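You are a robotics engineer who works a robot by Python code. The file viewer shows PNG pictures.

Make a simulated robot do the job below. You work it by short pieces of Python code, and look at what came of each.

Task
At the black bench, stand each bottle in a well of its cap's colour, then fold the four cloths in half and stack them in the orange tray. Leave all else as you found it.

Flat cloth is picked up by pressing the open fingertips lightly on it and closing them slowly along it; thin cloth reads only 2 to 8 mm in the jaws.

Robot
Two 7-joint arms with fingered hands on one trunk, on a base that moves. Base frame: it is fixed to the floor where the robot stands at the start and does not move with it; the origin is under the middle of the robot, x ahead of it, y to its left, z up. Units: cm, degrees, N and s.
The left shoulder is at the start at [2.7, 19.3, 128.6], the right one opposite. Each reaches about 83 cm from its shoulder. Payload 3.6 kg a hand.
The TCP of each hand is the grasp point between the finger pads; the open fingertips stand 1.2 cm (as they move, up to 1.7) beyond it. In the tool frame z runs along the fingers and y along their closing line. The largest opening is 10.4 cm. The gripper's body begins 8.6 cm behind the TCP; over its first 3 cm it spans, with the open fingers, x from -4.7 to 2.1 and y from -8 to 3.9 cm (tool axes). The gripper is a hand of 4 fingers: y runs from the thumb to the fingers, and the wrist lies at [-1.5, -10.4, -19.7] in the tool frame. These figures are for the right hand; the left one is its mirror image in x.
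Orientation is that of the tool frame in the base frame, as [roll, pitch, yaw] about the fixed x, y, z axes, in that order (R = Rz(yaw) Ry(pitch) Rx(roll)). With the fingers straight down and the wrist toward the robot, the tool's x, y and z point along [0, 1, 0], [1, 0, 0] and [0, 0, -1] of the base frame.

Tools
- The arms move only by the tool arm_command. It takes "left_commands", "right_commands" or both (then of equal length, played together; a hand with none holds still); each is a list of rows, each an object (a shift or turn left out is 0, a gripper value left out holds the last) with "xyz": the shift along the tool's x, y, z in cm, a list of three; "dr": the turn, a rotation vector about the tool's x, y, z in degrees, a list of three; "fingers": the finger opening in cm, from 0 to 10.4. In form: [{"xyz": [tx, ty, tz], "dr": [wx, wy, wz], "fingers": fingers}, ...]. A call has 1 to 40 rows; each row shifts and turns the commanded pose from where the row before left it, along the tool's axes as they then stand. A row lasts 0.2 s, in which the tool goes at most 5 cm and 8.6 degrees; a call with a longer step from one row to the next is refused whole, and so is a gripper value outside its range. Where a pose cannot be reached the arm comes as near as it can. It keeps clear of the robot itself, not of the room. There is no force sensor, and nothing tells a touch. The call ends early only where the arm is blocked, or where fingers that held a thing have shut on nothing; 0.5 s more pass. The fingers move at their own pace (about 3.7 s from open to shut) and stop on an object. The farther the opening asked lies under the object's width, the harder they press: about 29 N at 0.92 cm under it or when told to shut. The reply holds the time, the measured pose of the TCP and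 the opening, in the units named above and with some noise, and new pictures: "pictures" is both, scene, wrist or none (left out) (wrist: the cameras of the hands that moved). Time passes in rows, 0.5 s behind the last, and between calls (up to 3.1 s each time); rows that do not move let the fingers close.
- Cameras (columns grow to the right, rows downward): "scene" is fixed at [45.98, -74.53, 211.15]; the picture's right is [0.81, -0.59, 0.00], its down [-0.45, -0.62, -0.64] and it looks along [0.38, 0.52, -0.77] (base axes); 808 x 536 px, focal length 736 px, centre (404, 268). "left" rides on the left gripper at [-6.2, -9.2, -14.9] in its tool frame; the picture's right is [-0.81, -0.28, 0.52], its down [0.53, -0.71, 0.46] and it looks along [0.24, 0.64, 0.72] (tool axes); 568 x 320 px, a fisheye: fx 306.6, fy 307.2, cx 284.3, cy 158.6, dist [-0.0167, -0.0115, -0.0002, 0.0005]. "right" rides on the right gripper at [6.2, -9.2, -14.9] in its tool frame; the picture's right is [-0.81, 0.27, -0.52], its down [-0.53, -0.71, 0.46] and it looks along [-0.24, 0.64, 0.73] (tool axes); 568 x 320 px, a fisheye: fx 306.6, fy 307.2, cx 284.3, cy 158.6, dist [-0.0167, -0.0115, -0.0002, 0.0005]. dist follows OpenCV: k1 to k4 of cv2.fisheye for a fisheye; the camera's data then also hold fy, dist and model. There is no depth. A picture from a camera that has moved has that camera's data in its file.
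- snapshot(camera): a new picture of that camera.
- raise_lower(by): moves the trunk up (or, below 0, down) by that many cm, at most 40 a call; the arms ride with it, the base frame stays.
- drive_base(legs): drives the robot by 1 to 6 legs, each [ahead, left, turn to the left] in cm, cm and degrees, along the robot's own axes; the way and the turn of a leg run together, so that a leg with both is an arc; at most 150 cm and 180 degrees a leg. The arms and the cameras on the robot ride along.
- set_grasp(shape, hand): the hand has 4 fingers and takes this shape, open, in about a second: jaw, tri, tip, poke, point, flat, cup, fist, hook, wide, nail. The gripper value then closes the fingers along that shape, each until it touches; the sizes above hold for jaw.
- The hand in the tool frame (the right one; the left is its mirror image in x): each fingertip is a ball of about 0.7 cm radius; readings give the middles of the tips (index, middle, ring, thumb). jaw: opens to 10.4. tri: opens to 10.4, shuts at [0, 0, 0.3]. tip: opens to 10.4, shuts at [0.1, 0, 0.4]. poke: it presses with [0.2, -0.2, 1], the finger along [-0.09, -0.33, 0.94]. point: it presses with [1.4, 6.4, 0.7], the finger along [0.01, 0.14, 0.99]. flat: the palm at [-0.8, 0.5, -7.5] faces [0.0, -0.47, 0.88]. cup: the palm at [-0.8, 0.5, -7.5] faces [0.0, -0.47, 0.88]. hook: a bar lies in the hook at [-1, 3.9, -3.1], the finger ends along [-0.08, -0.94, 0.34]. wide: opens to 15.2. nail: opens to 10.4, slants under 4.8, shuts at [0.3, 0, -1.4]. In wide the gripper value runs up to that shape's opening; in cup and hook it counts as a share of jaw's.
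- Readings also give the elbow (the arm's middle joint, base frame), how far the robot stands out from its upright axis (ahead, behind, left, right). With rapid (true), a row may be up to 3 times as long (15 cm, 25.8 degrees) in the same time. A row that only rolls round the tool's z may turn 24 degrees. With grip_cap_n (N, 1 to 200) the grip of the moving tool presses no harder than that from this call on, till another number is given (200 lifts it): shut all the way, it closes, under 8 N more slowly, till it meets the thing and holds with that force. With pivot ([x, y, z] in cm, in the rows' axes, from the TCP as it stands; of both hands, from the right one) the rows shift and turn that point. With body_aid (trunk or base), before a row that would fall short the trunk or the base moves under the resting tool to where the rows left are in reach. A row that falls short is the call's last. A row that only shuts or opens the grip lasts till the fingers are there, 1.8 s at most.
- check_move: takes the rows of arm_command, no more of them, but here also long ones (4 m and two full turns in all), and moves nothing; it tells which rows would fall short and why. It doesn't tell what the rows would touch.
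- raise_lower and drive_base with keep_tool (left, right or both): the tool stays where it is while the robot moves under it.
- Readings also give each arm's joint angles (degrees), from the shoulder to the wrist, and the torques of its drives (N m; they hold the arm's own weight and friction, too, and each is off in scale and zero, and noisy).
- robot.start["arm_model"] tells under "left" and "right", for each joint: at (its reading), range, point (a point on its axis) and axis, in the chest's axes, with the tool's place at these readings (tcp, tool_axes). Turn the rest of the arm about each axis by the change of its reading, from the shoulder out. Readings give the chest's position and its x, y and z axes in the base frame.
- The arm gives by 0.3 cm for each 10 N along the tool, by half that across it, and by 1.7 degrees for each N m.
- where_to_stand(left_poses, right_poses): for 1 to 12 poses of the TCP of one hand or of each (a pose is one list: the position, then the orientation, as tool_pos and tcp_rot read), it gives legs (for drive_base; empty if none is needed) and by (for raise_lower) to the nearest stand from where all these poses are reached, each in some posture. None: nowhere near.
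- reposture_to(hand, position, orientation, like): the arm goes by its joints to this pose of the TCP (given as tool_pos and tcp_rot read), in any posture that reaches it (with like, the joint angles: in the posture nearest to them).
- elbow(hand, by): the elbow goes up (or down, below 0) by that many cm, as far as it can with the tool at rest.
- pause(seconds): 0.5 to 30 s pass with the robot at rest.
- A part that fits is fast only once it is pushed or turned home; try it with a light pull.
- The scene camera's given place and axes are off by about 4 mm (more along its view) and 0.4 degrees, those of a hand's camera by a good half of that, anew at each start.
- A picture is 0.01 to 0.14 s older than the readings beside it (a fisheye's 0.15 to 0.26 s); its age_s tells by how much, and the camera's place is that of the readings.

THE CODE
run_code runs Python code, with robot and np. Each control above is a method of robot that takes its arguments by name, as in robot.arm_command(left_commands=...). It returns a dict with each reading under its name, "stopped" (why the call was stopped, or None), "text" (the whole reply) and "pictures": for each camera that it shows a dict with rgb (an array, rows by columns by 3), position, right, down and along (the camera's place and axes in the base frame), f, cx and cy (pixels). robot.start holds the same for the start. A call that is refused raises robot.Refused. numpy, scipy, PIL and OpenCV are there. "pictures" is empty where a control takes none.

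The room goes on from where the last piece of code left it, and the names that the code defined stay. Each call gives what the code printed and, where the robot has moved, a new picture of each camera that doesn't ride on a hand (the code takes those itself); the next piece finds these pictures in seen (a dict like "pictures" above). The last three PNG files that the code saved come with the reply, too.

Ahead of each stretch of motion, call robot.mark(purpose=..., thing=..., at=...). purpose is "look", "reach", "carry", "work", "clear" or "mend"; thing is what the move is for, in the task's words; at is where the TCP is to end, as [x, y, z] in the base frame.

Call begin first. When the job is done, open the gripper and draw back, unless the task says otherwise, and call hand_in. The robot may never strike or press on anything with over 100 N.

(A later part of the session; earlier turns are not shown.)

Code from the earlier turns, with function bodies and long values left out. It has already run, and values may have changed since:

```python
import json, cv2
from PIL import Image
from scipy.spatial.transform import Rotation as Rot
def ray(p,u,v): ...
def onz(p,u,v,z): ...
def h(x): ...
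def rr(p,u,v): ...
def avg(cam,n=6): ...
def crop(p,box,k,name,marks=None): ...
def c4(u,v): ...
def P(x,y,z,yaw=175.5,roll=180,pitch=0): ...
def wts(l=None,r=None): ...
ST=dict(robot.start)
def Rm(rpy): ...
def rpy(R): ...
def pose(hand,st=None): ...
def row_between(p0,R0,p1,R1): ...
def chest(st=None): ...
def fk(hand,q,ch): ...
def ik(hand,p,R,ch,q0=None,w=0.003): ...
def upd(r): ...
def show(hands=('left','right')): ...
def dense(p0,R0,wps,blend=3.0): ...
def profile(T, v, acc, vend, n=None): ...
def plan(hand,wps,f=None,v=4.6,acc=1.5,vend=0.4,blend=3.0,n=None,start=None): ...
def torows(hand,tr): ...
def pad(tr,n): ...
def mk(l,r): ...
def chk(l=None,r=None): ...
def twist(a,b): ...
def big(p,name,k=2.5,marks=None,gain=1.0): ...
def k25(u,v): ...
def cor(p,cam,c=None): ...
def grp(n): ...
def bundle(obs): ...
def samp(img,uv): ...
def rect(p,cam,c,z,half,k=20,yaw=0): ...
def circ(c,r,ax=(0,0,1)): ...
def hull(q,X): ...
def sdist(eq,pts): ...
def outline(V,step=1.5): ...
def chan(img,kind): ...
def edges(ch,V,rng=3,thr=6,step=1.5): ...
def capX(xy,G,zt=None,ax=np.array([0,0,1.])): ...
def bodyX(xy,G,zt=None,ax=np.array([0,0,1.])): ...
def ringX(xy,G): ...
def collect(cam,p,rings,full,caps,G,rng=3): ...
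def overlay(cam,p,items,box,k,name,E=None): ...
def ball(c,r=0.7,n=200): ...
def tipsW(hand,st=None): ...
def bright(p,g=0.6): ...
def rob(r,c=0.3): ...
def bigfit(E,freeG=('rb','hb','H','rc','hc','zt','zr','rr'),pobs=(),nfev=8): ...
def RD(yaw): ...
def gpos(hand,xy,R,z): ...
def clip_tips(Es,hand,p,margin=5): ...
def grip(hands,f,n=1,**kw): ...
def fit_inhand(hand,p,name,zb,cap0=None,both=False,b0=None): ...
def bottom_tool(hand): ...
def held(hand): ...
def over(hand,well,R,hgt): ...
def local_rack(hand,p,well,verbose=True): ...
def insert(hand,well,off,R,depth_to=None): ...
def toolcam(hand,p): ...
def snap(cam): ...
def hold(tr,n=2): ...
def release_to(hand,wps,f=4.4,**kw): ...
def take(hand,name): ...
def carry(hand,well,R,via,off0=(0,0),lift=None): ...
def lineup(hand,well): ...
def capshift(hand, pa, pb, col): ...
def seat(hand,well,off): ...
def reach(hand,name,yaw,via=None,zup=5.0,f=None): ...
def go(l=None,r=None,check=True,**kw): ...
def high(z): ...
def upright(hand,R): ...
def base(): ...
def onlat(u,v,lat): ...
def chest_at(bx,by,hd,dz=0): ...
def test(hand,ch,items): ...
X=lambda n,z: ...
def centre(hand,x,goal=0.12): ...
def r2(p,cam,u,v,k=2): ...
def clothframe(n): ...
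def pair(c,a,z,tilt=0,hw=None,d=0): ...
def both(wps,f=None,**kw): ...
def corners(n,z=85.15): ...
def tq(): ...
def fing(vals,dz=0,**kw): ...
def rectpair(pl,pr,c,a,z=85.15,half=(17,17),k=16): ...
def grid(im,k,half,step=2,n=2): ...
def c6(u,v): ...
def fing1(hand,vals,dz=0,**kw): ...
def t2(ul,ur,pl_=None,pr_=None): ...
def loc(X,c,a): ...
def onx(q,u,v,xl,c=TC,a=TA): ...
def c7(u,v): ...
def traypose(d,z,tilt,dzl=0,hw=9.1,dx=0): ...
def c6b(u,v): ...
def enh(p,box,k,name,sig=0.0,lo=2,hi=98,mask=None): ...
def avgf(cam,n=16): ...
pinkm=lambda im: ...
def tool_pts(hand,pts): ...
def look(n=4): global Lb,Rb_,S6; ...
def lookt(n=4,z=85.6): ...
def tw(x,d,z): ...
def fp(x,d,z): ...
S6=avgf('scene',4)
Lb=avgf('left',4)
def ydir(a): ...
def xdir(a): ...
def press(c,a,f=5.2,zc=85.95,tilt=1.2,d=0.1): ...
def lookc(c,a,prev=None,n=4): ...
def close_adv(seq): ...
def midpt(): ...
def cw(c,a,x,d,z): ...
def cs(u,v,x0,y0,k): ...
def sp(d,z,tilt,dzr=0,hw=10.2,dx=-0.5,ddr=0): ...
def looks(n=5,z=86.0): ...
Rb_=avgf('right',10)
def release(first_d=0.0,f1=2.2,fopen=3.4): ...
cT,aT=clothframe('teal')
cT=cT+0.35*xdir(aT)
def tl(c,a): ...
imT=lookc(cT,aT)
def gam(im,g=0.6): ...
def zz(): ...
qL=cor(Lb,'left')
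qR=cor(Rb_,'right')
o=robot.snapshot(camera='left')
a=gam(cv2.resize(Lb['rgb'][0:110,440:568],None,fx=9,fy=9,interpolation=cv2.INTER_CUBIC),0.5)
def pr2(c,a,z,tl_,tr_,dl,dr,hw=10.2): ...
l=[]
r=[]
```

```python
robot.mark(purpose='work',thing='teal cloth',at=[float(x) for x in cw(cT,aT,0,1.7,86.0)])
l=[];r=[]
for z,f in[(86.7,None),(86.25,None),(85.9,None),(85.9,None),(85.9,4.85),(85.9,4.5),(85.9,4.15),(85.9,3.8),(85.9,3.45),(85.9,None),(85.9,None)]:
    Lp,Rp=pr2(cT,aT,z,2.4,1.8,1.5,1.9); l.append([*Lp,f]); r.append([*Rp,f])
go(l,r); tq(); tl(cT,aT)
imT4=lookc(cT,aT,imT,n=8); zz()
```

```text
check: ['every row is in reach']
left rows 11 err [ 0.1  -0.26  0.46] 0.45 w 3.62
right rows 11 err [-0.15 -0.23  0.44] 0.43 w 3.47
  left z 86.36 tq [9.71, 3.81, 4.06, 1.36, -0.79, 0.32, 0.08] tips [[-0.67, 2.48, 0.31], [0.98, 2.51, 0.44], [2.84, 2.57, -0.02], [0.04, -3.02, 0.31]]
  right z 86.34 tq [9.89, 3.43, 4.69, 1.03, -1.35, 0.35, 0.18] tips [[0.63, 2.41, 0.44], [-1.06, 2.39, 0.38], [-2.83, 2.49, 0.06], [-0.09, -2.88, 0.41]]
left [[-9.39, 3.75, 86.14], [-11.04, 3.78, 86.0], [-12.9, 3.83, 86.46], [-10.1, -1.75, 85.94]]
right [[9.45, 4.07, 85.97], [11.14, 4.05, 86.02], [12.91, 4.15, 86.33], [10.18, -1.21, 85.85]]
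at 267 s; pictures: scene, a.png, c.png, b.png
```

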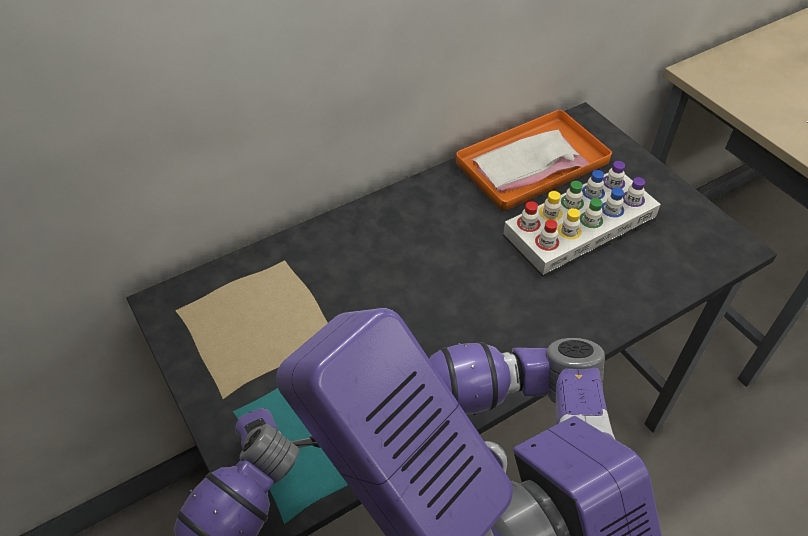

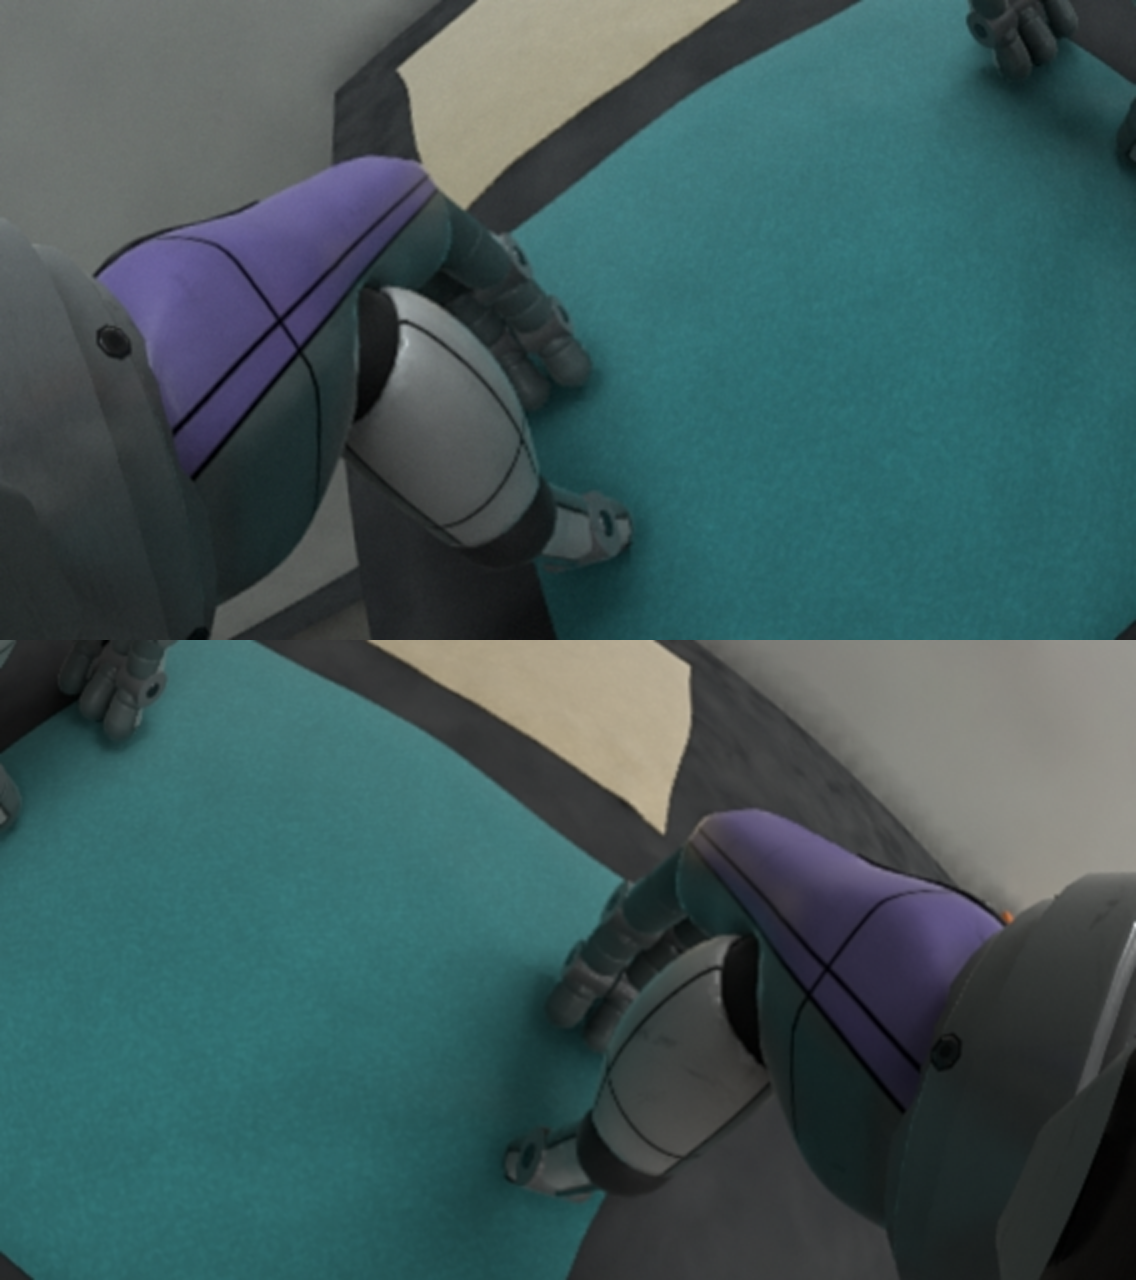

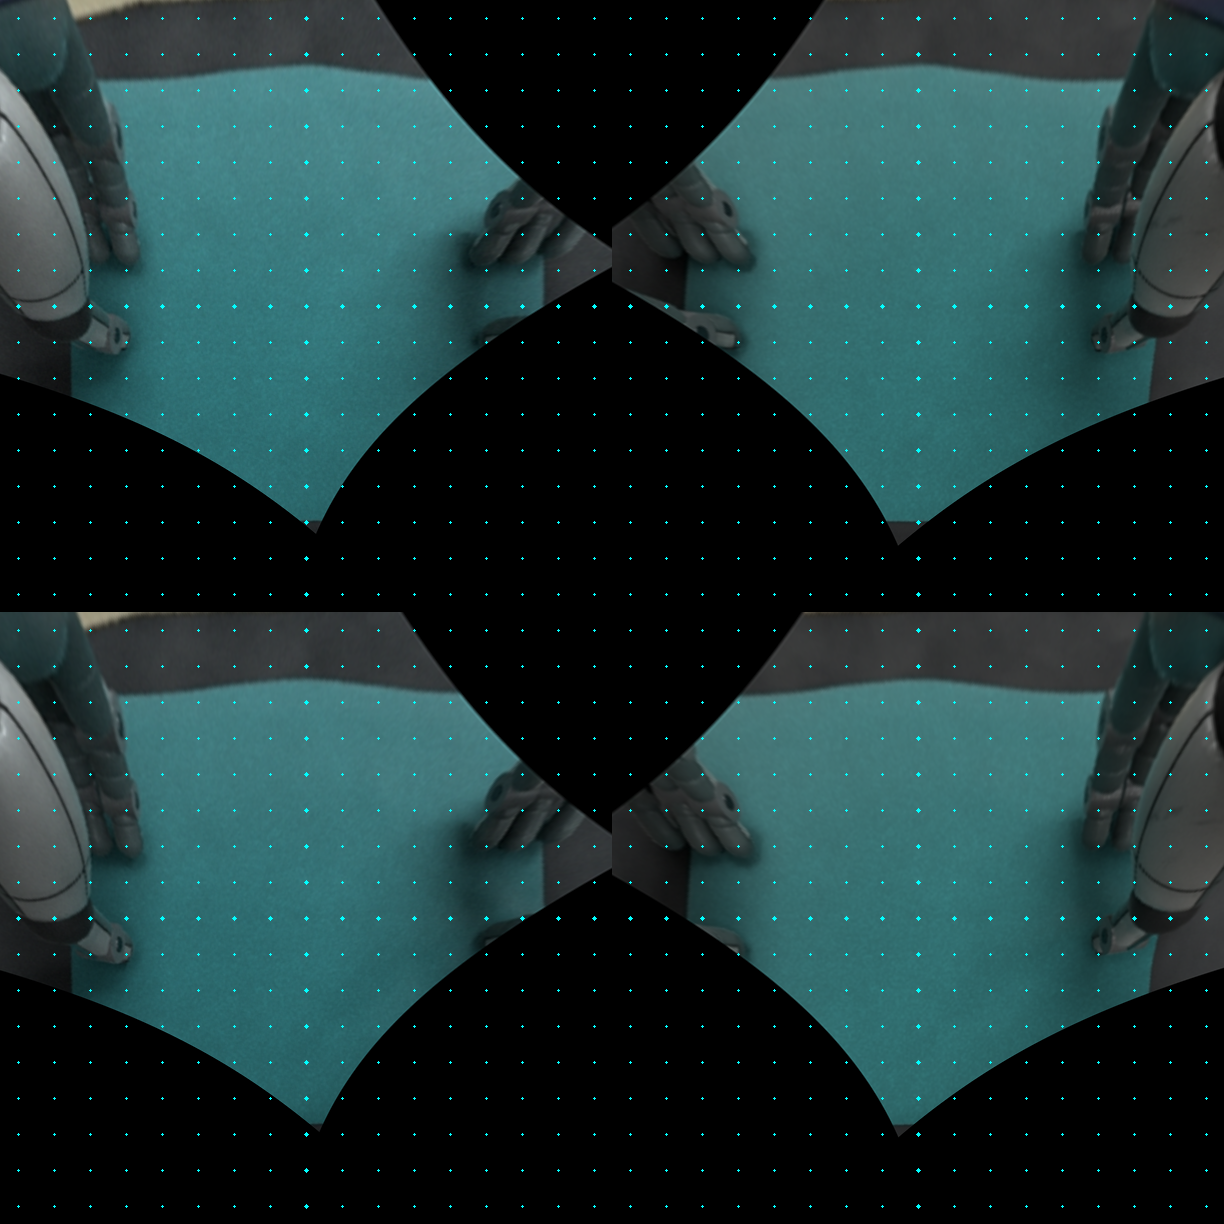

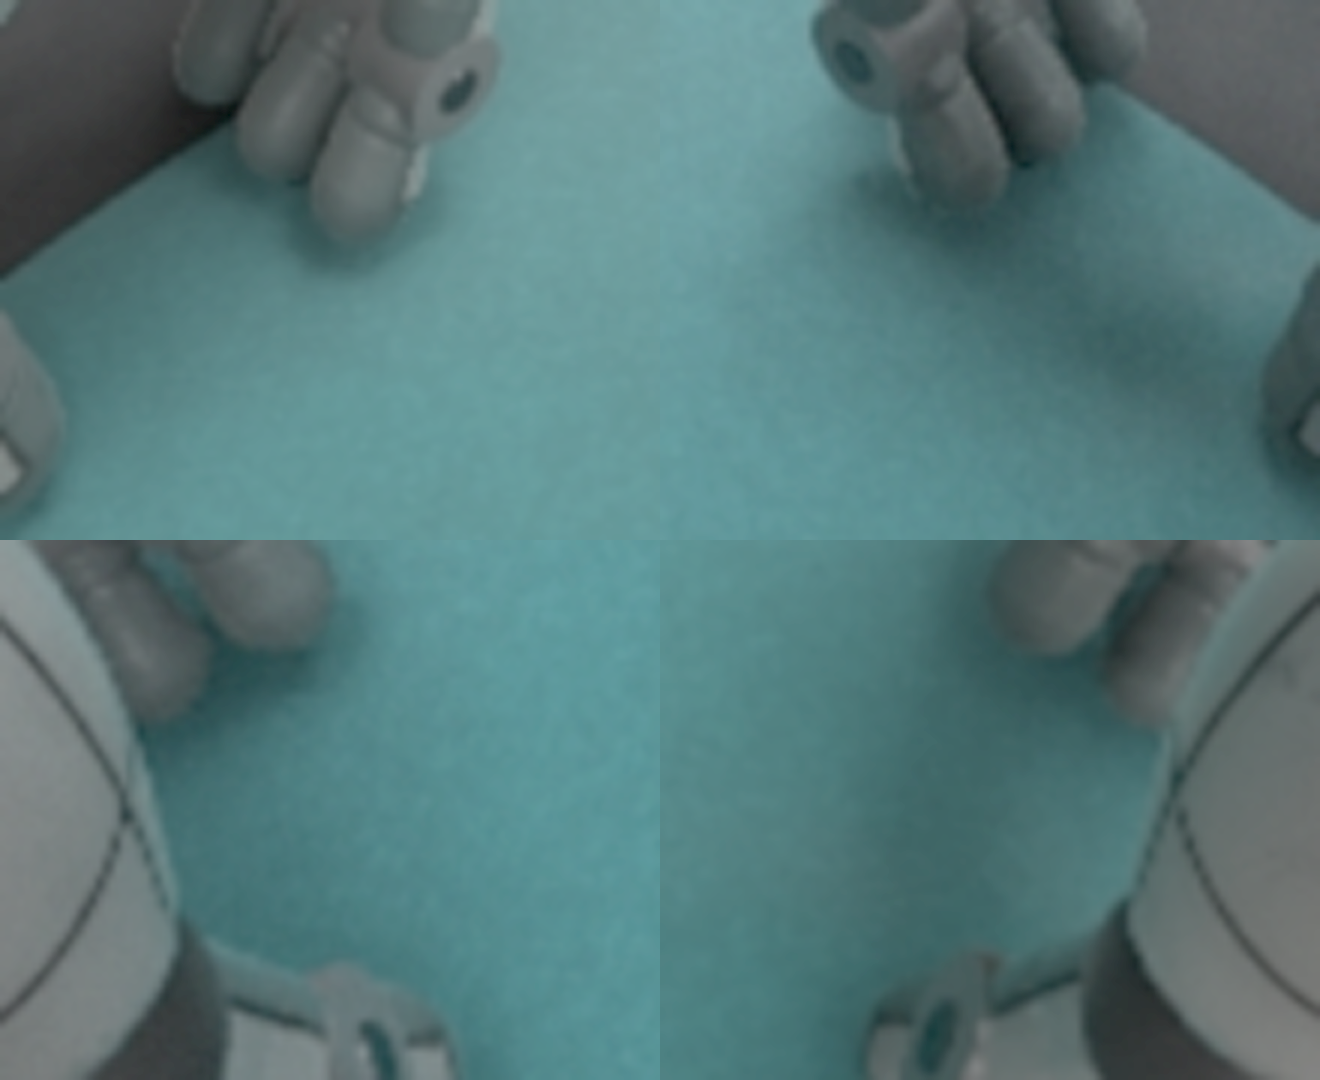

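```python
l=[];r=[]
for z,f,a in[(86.05,3.1,0.05),(86.05,2.75,0.15),(86.05,2.4,0.25),(86.05,None,0.35),(86.05,None,0.35),(86.05,None,0.35)]:
    Lp,Rp=pr2(cT,aT,z,2.4,1.6,1.5+a,1.9+a*0.5); l.append([*Lp,f]); r.append([*Rp,f])
# rows start from the commanded pose: make them relative to it
def rel(tr,st):
    p,R=st; rows=[]
    for q,Q,f in tr:
        d=dict(xyz=[float(x) for x in R.T@(q-p)],dr=[float(x) for x in np.degrees(Rot.from_matrix(R.T@Q).as_rotvec())])
        if f is not None: d['fingers']=float(f)
        rows.append(d); p,R=q,Q
    return rows
CMD=pr2(cT,aT,85.9,2.4,1.8,1.5,1.9)
print(rel(l,CMD[0])[:2]); print(mk(l,r)['left_commands'][:2])
```

```text
[{'xyz': [3.402233511620757e-15, 0.05623748956432262, -0.14777464182836025], 'dr': [0.0, 0.0, 0.0], 'fingers': 3.1}, {'xyz': [-7.764638582437763e-15, 0.09991228300988449, 0.004187565372919917], 'dr': [0.0, 0.0, 0.0], 'fingers': 2.75}]
[{'xyz': [0.13709892708763938, 0.2784520357593547, 0.3194357486891571], 'dr': [-0.40002375522613937, 0.20038445139257186, -0.006156800159697672], 'fingers': 3.1}, {'xyz': [-7.764638582437763e-15, 0.09991228300988449, 0.004187565372919917], 'dr': [0.0, 0.0, 0.0], 'fingers': 2.75}]
at 267 s; pictures: none, as the robot has not moved
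```

```python
def gorel(l,r,**kw):
    global CMD
    k={}
    if l: k['left_commands']=rel(l,CMD[0])
    if r: k['right_commands']=rel(r,CMD[1])
    o=upd(robot.arm_command(**k,**kw))
    CMD=((l[-1][0],l[-1][1]) if l else CMD[0],(r[-1][0],r[-1][1]) if r else CMD[1])
    if o['stopped']: CMD=(pose('left'),pose('right'))
    print('stopped',o['stopped'],'w',ST['left_gripper_width'],ST['right_gripper_width'],'t',ST['time_s'])
    for i,hd in enumerate(('left','right')): print(hd,'err',np.round(pose(hd)[0]-CMD[i][0],2))
    return o
gorel(l,r); tq(); tl(cT,aT)
imT4=lookc(cT,aT,imT,n=8); zz()
```

```text
stopped None w 2.5 2.56 t 269.4
left err [0.11 0.19 0.24]
right err [0.02 0.2  0.21]
  left z 86.29 tq [8.77, 3.0, 3.13, 3.0, 0.41, -0.41, -0.02] tips [[-0.61, 1.9, 0.43], [1.15, 1.9, 0.26], [2.74, 2.0, -0.04], [0.02, -1.82, 0.29]]
  right z 86.26 tq [9.36, 1.99, 3.51, 3.31, 0.57, -0.19, 0.07] tips [[0.59, 2.11, 0.38], [-1.16, 1.92, 0.37], [-2.77, 1.86, -0.04], [0.04, -1.79, 0.19]]
left [[-9.51, 3.97, 85.95], [-11.27, 3.96, 86.11], [-12.86, 4.04, 86.42], [-10.13, 0.25, 85.92]]
right [[9.6, 4.39, 85.95], [11.35, 4.21, 85.94], [12.96, 4.14, 86.34], [10.15, 0.49, 86.02]]
at 269 s; pictures: scene, a.png, c.png, b.png
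```

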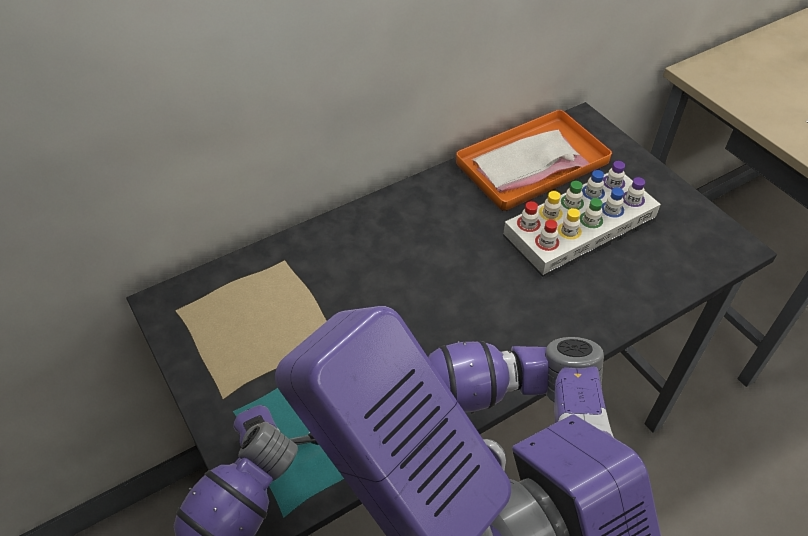

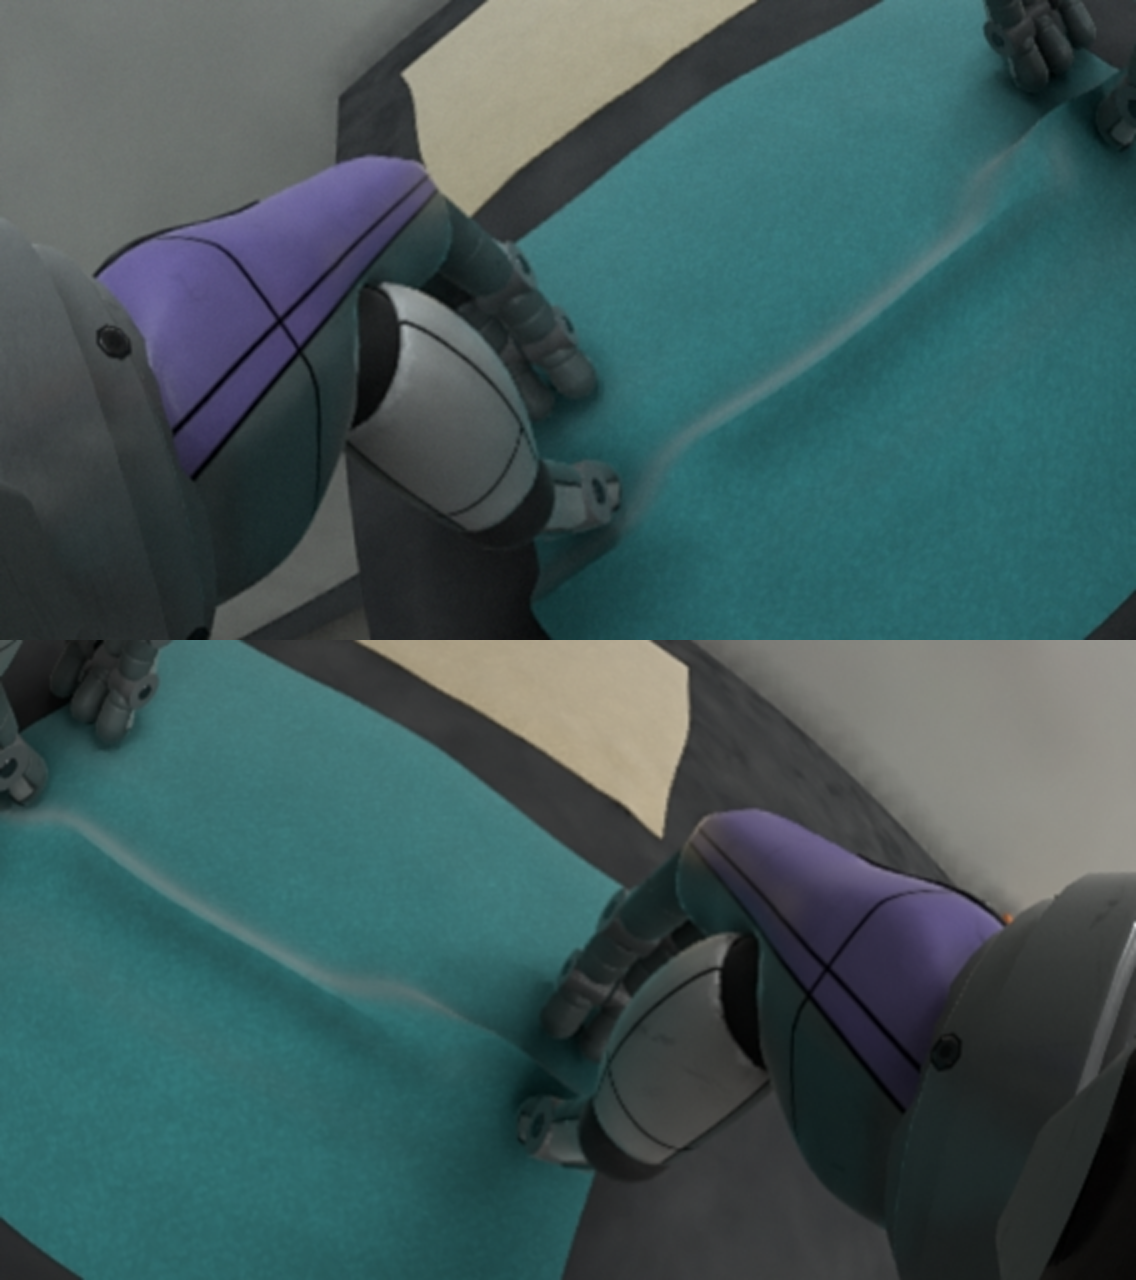

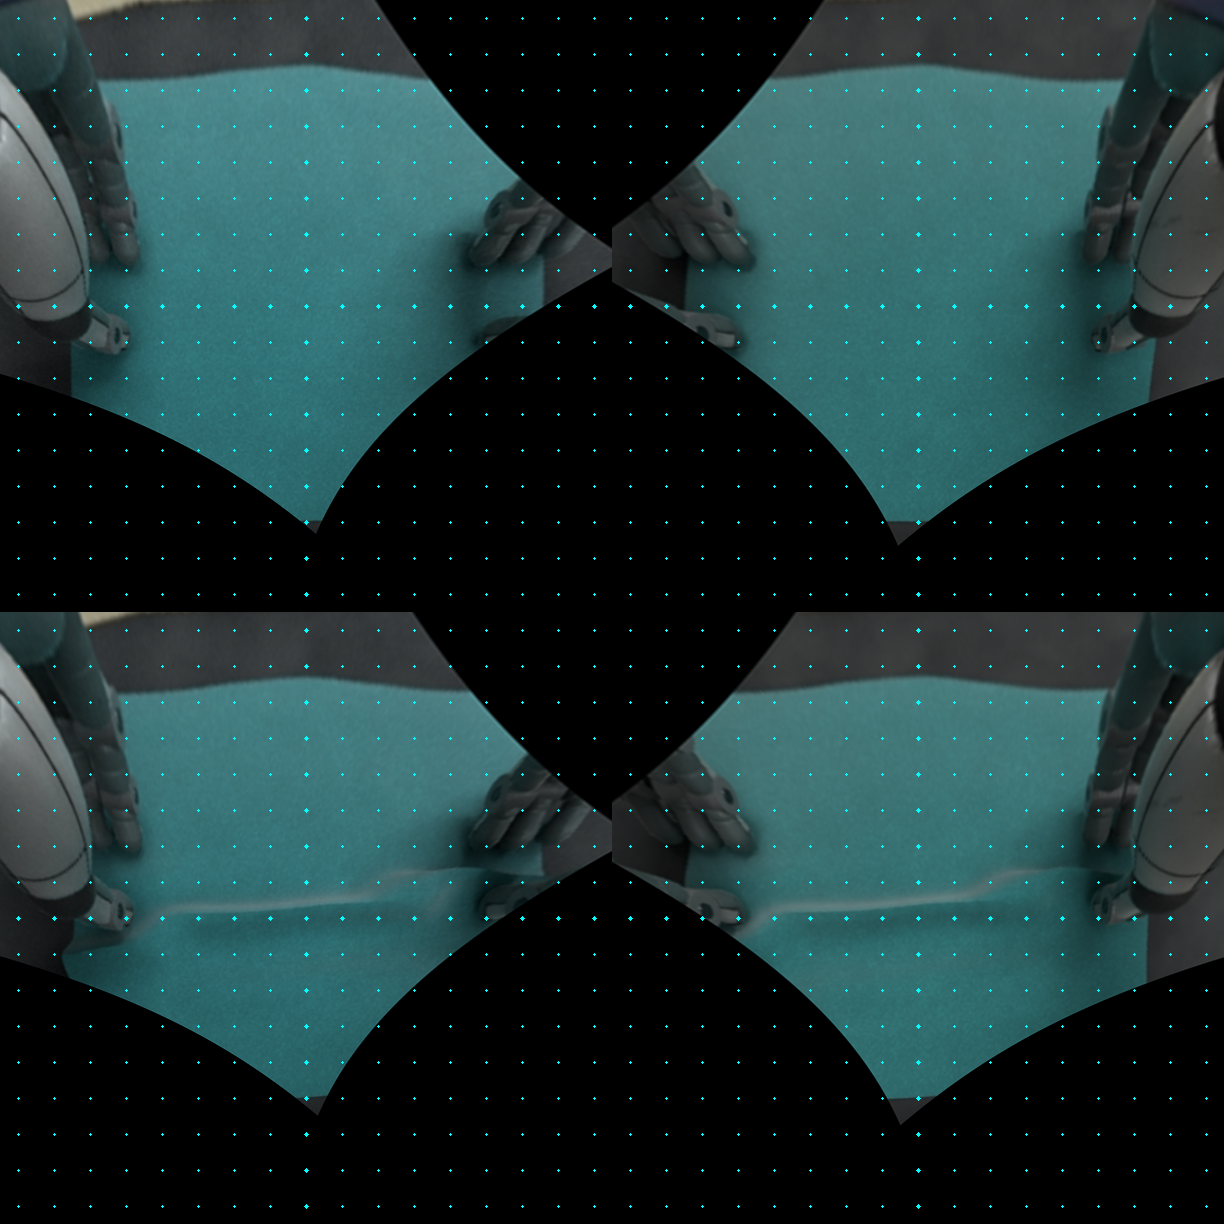

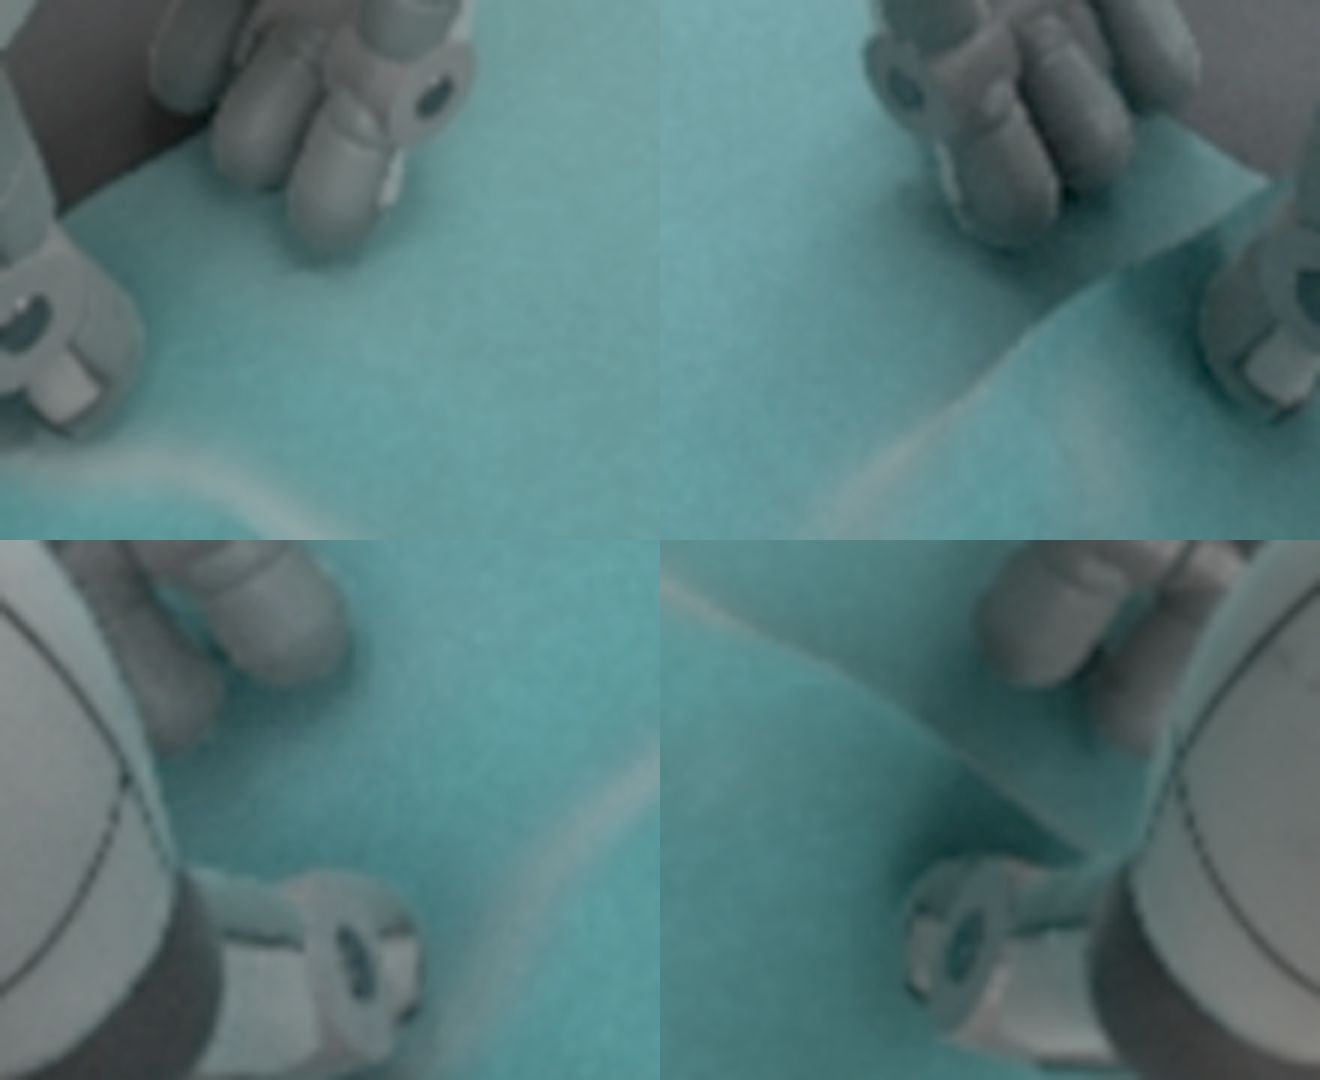

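```python
qL=cor(Lb,'left'); qR=cor(Rb_,'right')
def ex(q,u,v,x): return np.round(onx(q,(u+.5)/2-.5,(v+.5)/2-.5,x,cT,aT),2)
print('right edge apex',ex(qL,1120,70,13.1),ex(qL,1085,50,13.1))
print('left edge',[ex(qL,u,v,-12.85) for u,v in[(533,545),(538,570),(531,606),(545,630)]])
def curve(q,pts,xs):
    out=[]
    for u,v in pts:
        o,d=ray(q,(u+.5)/2-.5,(v+.5)/2-.5); ol=loc(o,cT,aT); dl=loc(o+d,cT,aT)-ol; out.append((ol,dl))
    return out
for z in(86.3,86.8,87.3):
    print(z,'L',[np.round(loc(onz(qL,u/2,v/2,z),cT,aT)[:2],1).tolist() for u,v in[(540,600),(610,545),(645,490),(690,440),(780,385),(880,305),(960,235),(990,172),(1040,120),(1080,95)]])
    print(z,'R',[np.round(loc(onz(qR,u/2,(v-640)/2,z),cT,aT)[:2],1).tolist() for u,v in[(10,818),(60,818),(130,865),(240,935),(340,985),(400,990),(470,1022),(530,1055),(585,1095)]])
print('near edge',np.round(loc(onz(qL,1110/2,615/2,85.15),cT,aT),2),np.round(loc(onz(qR,40/2,(1250-640)/2,85.15),cT,aT),2))
qS=cor(S6,'scene'); crop(bright(S6,0.8),(220,380,370,536),6,'c.png')
```

```text
right edge apex [13.1   2.23 85.28] [13.1   4.05 85.06]
left edge [array([-12.85,  -0.33,  85.28]), array([-12.85,  -1.21,  85.36]), array([-12.85,  -2.52,  86.24]), array([-12.85,  -3.22,  85.85])]
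86.3 L [[-12.5, -2.5], [-10.0, -1.9], [-8.6, -0.9], [-6.9, -0.3], [-4.2, -0.3], [-0.8, 0.1], [2.3, 0.4], [4.6, 1.5], [7.4, 1.9], [9.5, 1.8]]
86.3 R [[-8.7, -1.4], [-7.2, -0.3], [-4.1, -0.1], [0.0, 0.2], [3.2, 0.7], [4.7, 1.6], [6.9, 1.9], [9.0, 2.0], [11.1, 1.8]]
86.8 L [[-12.2, -2.7], [-9.8, -2.1], [-8.4, -1.2], [-6.8, -0.5], [-4.2, -0.5], [-0.9, -0.2], [2.1, 0.1], [4.3, 1.2], [7.0, 1.6], [9.1, 1.4]]
86.8 R [[-8.3, -1.7], [-6.8, -0.6], [-3.8, -0.3], [0.1, -0.0], [3.2, 0.4], [4.7, 1.3], [6.8, 1.6], [8.8, 1.7], [10.9, 1.5]]
87.3 L [[-11.9, -2.9], [-9.6, -2.3], [-8.2, -1.4], [-6.7, -0.8], [-4.1, -0.8], [-1.0, -0.5], [1.9, -0.1], [3.9, 0.9], [6.6, 1.2], [8.6, 1.1]]
87.3 R [[-7.9, -1.9], [-6.5, -0.8], [-3.5, -0.6], [0.3, -0.3], [3.2, 0.1], [4.6, 1.0], [6.7, 1.3], [8.7, 1.4], [10.7, 1.1]]
near edge [ 0.32 -9.98 85.15] [ -0.29 -10.01  85.15]
at 269 s; pictures: c.png
```

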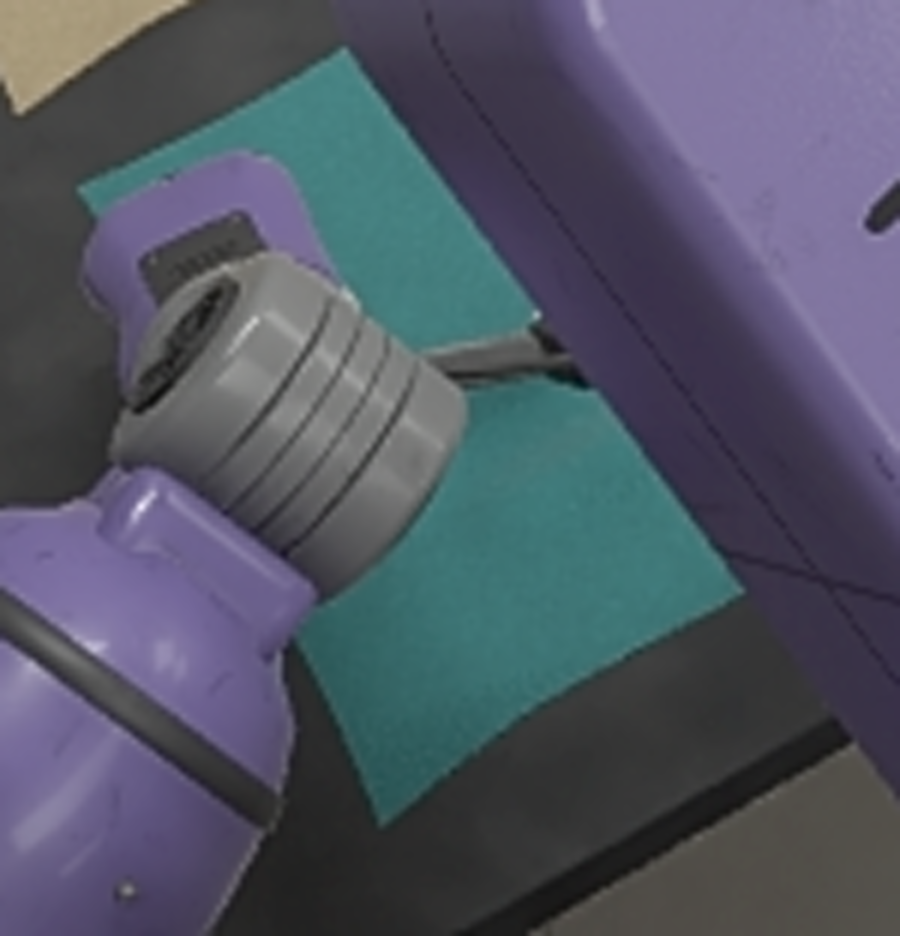

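```python
robot.mark(purpose='mend',thing='teal cloth',at=[float(x) for x in cw(cT,aT,-10.2,0.2,88.2)])
l=[];r=[]
Ls=[(86.8,1.85,None),(87.7,1.7,3.6),(88.3,1.2,None),(88.4,0.6,None),(88.4,0.2,None),(88.4,0.2,None),(88.4,0.2,None),(88.4,0.2,None),(88.4,0.2,None),(88.4,0.2,None)]
Rs=[(86.33,2.15,None),(86.33,2.0,2.0),(86.33,1.82,1.6),(86.33,1.65,1.2),(86.25,1.5,0.8),(86.2,1.5,0.0),(86.2,1.5,None),(86.2,1.5,None),(86.2,1.5,None),(86.2,1.5,None)]
for (zl,dl,fl),(zr,dr,fr) in zip(Ls,Rs):
    l.append([*pair(cT,aT,zl,2.0,d=dl)[0],fl]); r.append([*pair(cT,aT,zr,1.2,d=dr)[1],fr])
gorel(l,r); tq(); tl(cT,aT)
imT5=lookc(cT,aT,imT4[:612] if imT4.shape[0]>612 else imT4,n=8); zz()
```

```text
stopped None w 3.74 0.49 t 272.2
left err [ 0.02 -0.01  0.  ]
right err [ 0.01  0.04 -0.03]
  left z 88.4 tq [11.5, 2.91, 5.64, 3.92, -0.52, 0.29, 0.1] tips [[-0.54, 2.48, 0.45], [1.08, 2.54, 0.45], [2.85, 2.63, 0.05], [0.03, -2.56, 0.31]]
  right z 86.17 tq [12.07, 2.13, 6.17, 3.7, -0.7, 0.08, 0.12] tips [[0.45, 0.79, 0.28], [-1.17, 0.56, 0.26], [-2.8, 0.37, -0.04], [0.0, -0.5, 0.05]]
left [[-9.64, 2.69, 88.04], [-11.26, 2.75, 88.05], [-13.03, 2.82, 88.46], [-10.2, -2.35, 87.99]]
right [[9.75, 2.33, 85.91], [11.37, 2.11, 85.92], [13.0, 1.91, 86.21], [10.2, 1.04, 86.11]]
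at 272 s; pictures: scene, a.png, c.png, b.png
```

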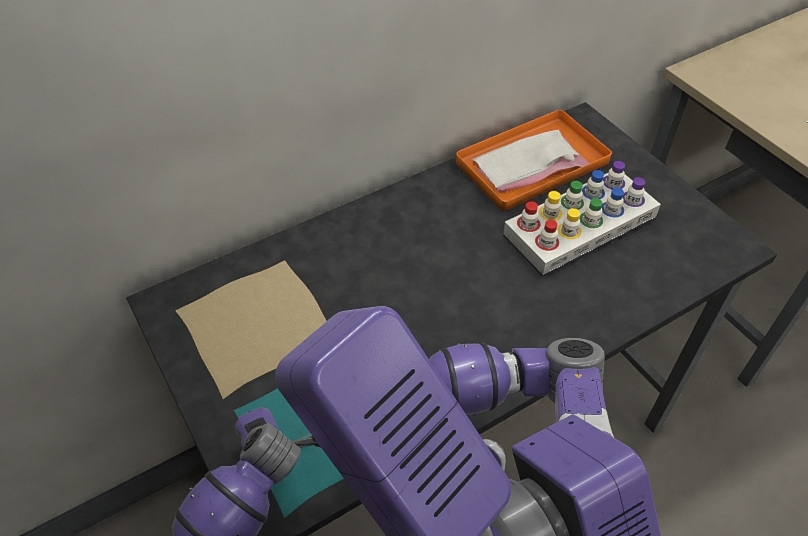

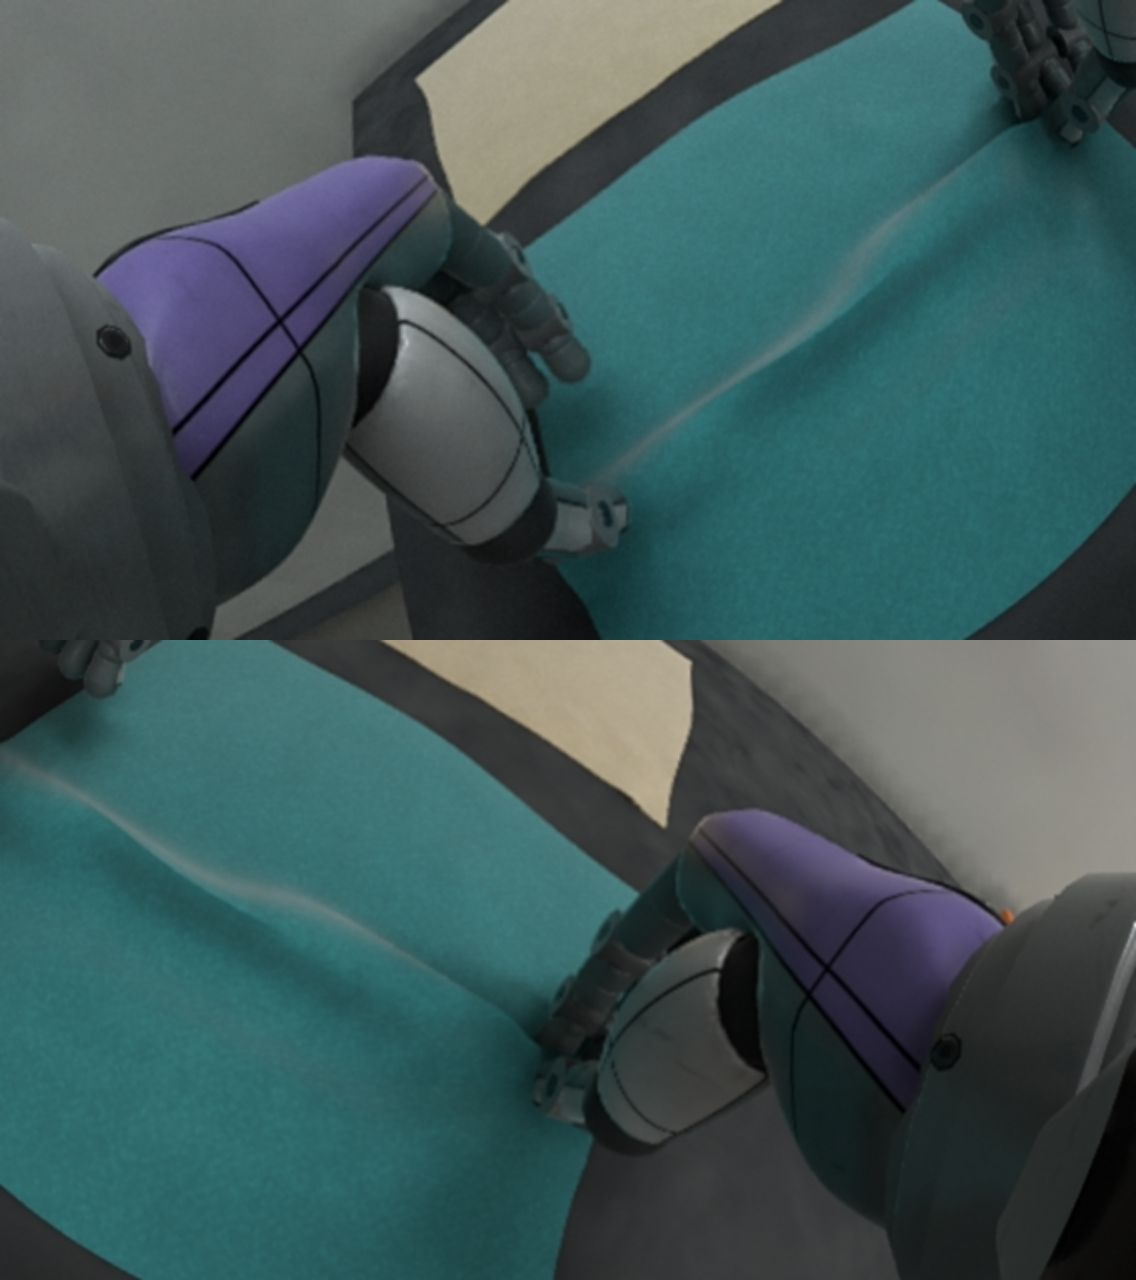

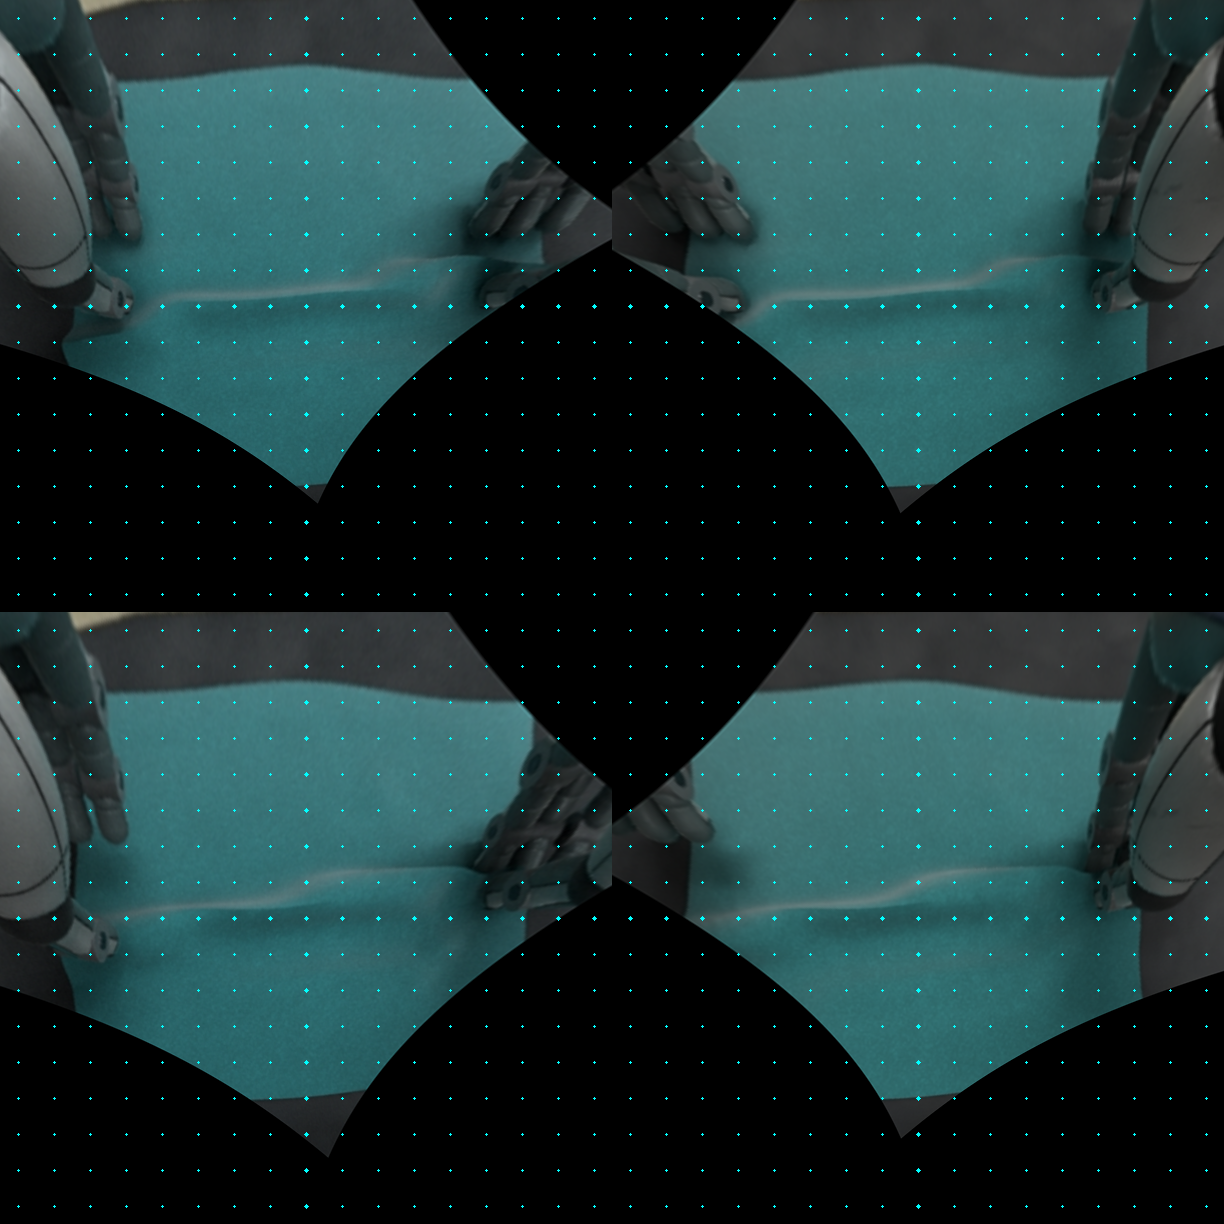

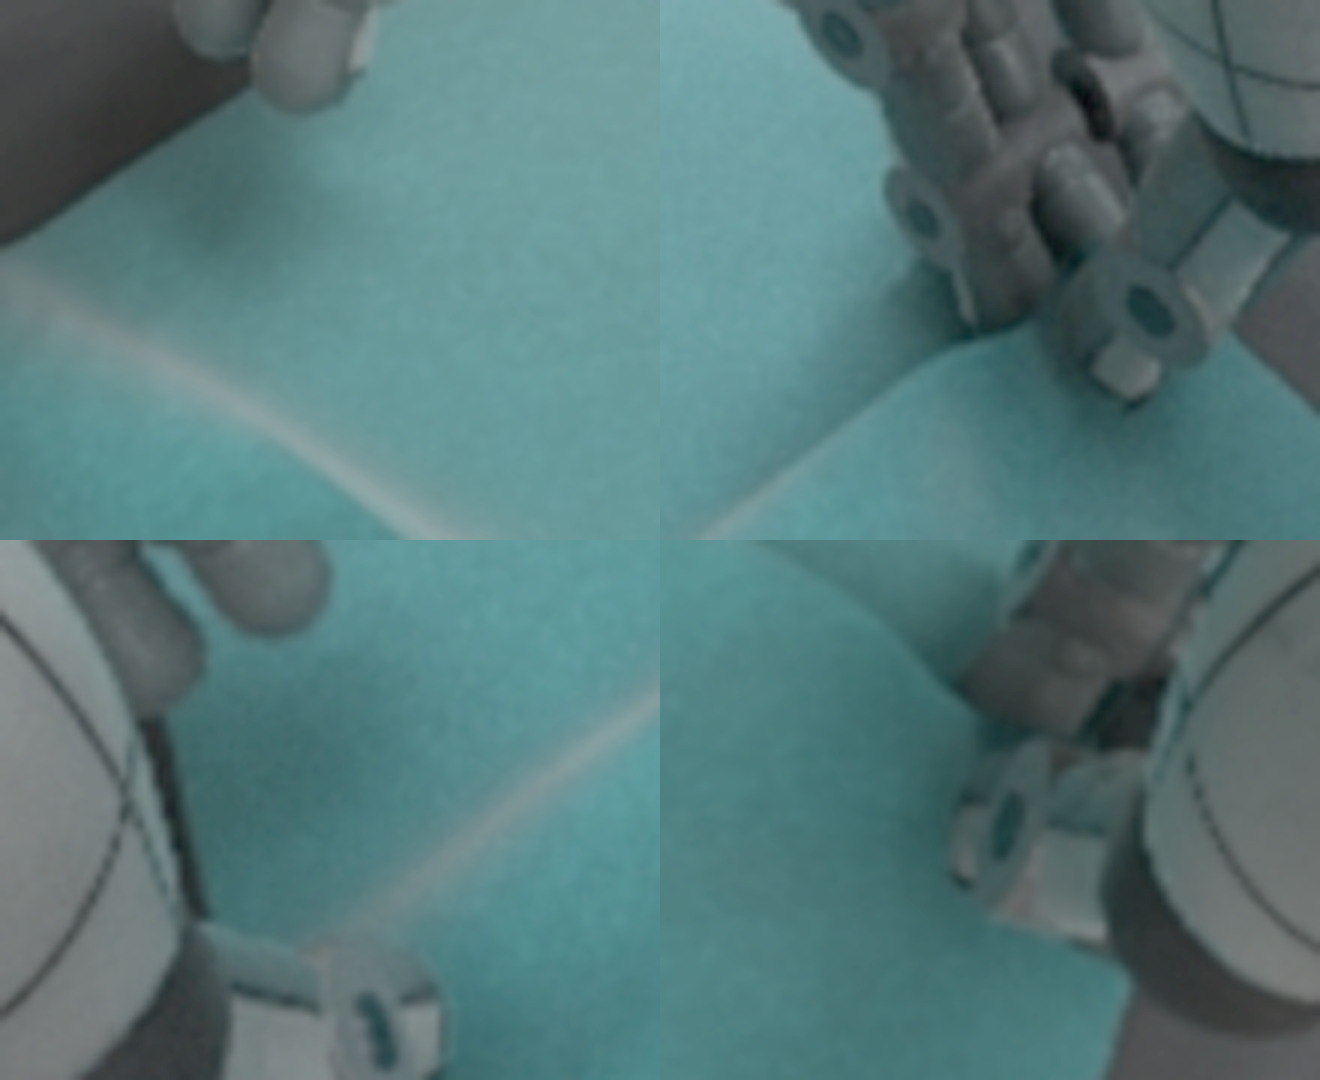

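```python
robot.mark(purpose='work',thing='teal cloth',at=[float(x) for x in cw(cT,aT,-10.2,1.2,86.1)])
l=[[*pair(cT,aT,z,2.0,d=d)[0],f] for z,d,f in[(88.1,0.9,None),(87.5,1.2,None),(86.9,1.25,None),(86.4,1.25,None),(86.1,1.3,None),(86.1,1.3,None),(86.1,1.3,None)]]
gorel(l,None); tq(); tl(cT,aT)
imT6=lookc(cT,aT,imT5[612:],n=8); zz()
```

```text
stopped None w 3.54 0.22 t 274.2
left err [ 0.1  -0.01  0.23]
right err [0.05 0.01 0.01]
  left z 86.33 tq [9.95, 3.99, 4.03, 2.31, -0.12, 0.02, 0.0] tips [[-0.54, 2.48, 0.45], [1.08, 2.54, 0.45], [2.85, 2.63, 0.05], [0.03, -2.56, 0.31]]
  right z 86.21 tq [11.22, 1.3, 5.42, 3.81, -0.36, 0.2, 0.2] tips [[0.64, 0.69, 0.44], [-1.17, 0.56, 0.26], [-2.76, 0.12, -0.01], [0.16, -0.5, 0.1]]
left [[-9.56, 3.8, 85.97], [-11.18, 3.86, 85.97], [-12.95, 3.94, 86.37], [-10.13, -1.24, 85.93]]
right [[9.61, 2.21, 85.79], [11.42, 2.08, 85.96], [13.01, 1.64, 86.22], [10.09, 1.02, 86.1]]
at 274 s; pictures: scene, a.png, c.png, b.png
```

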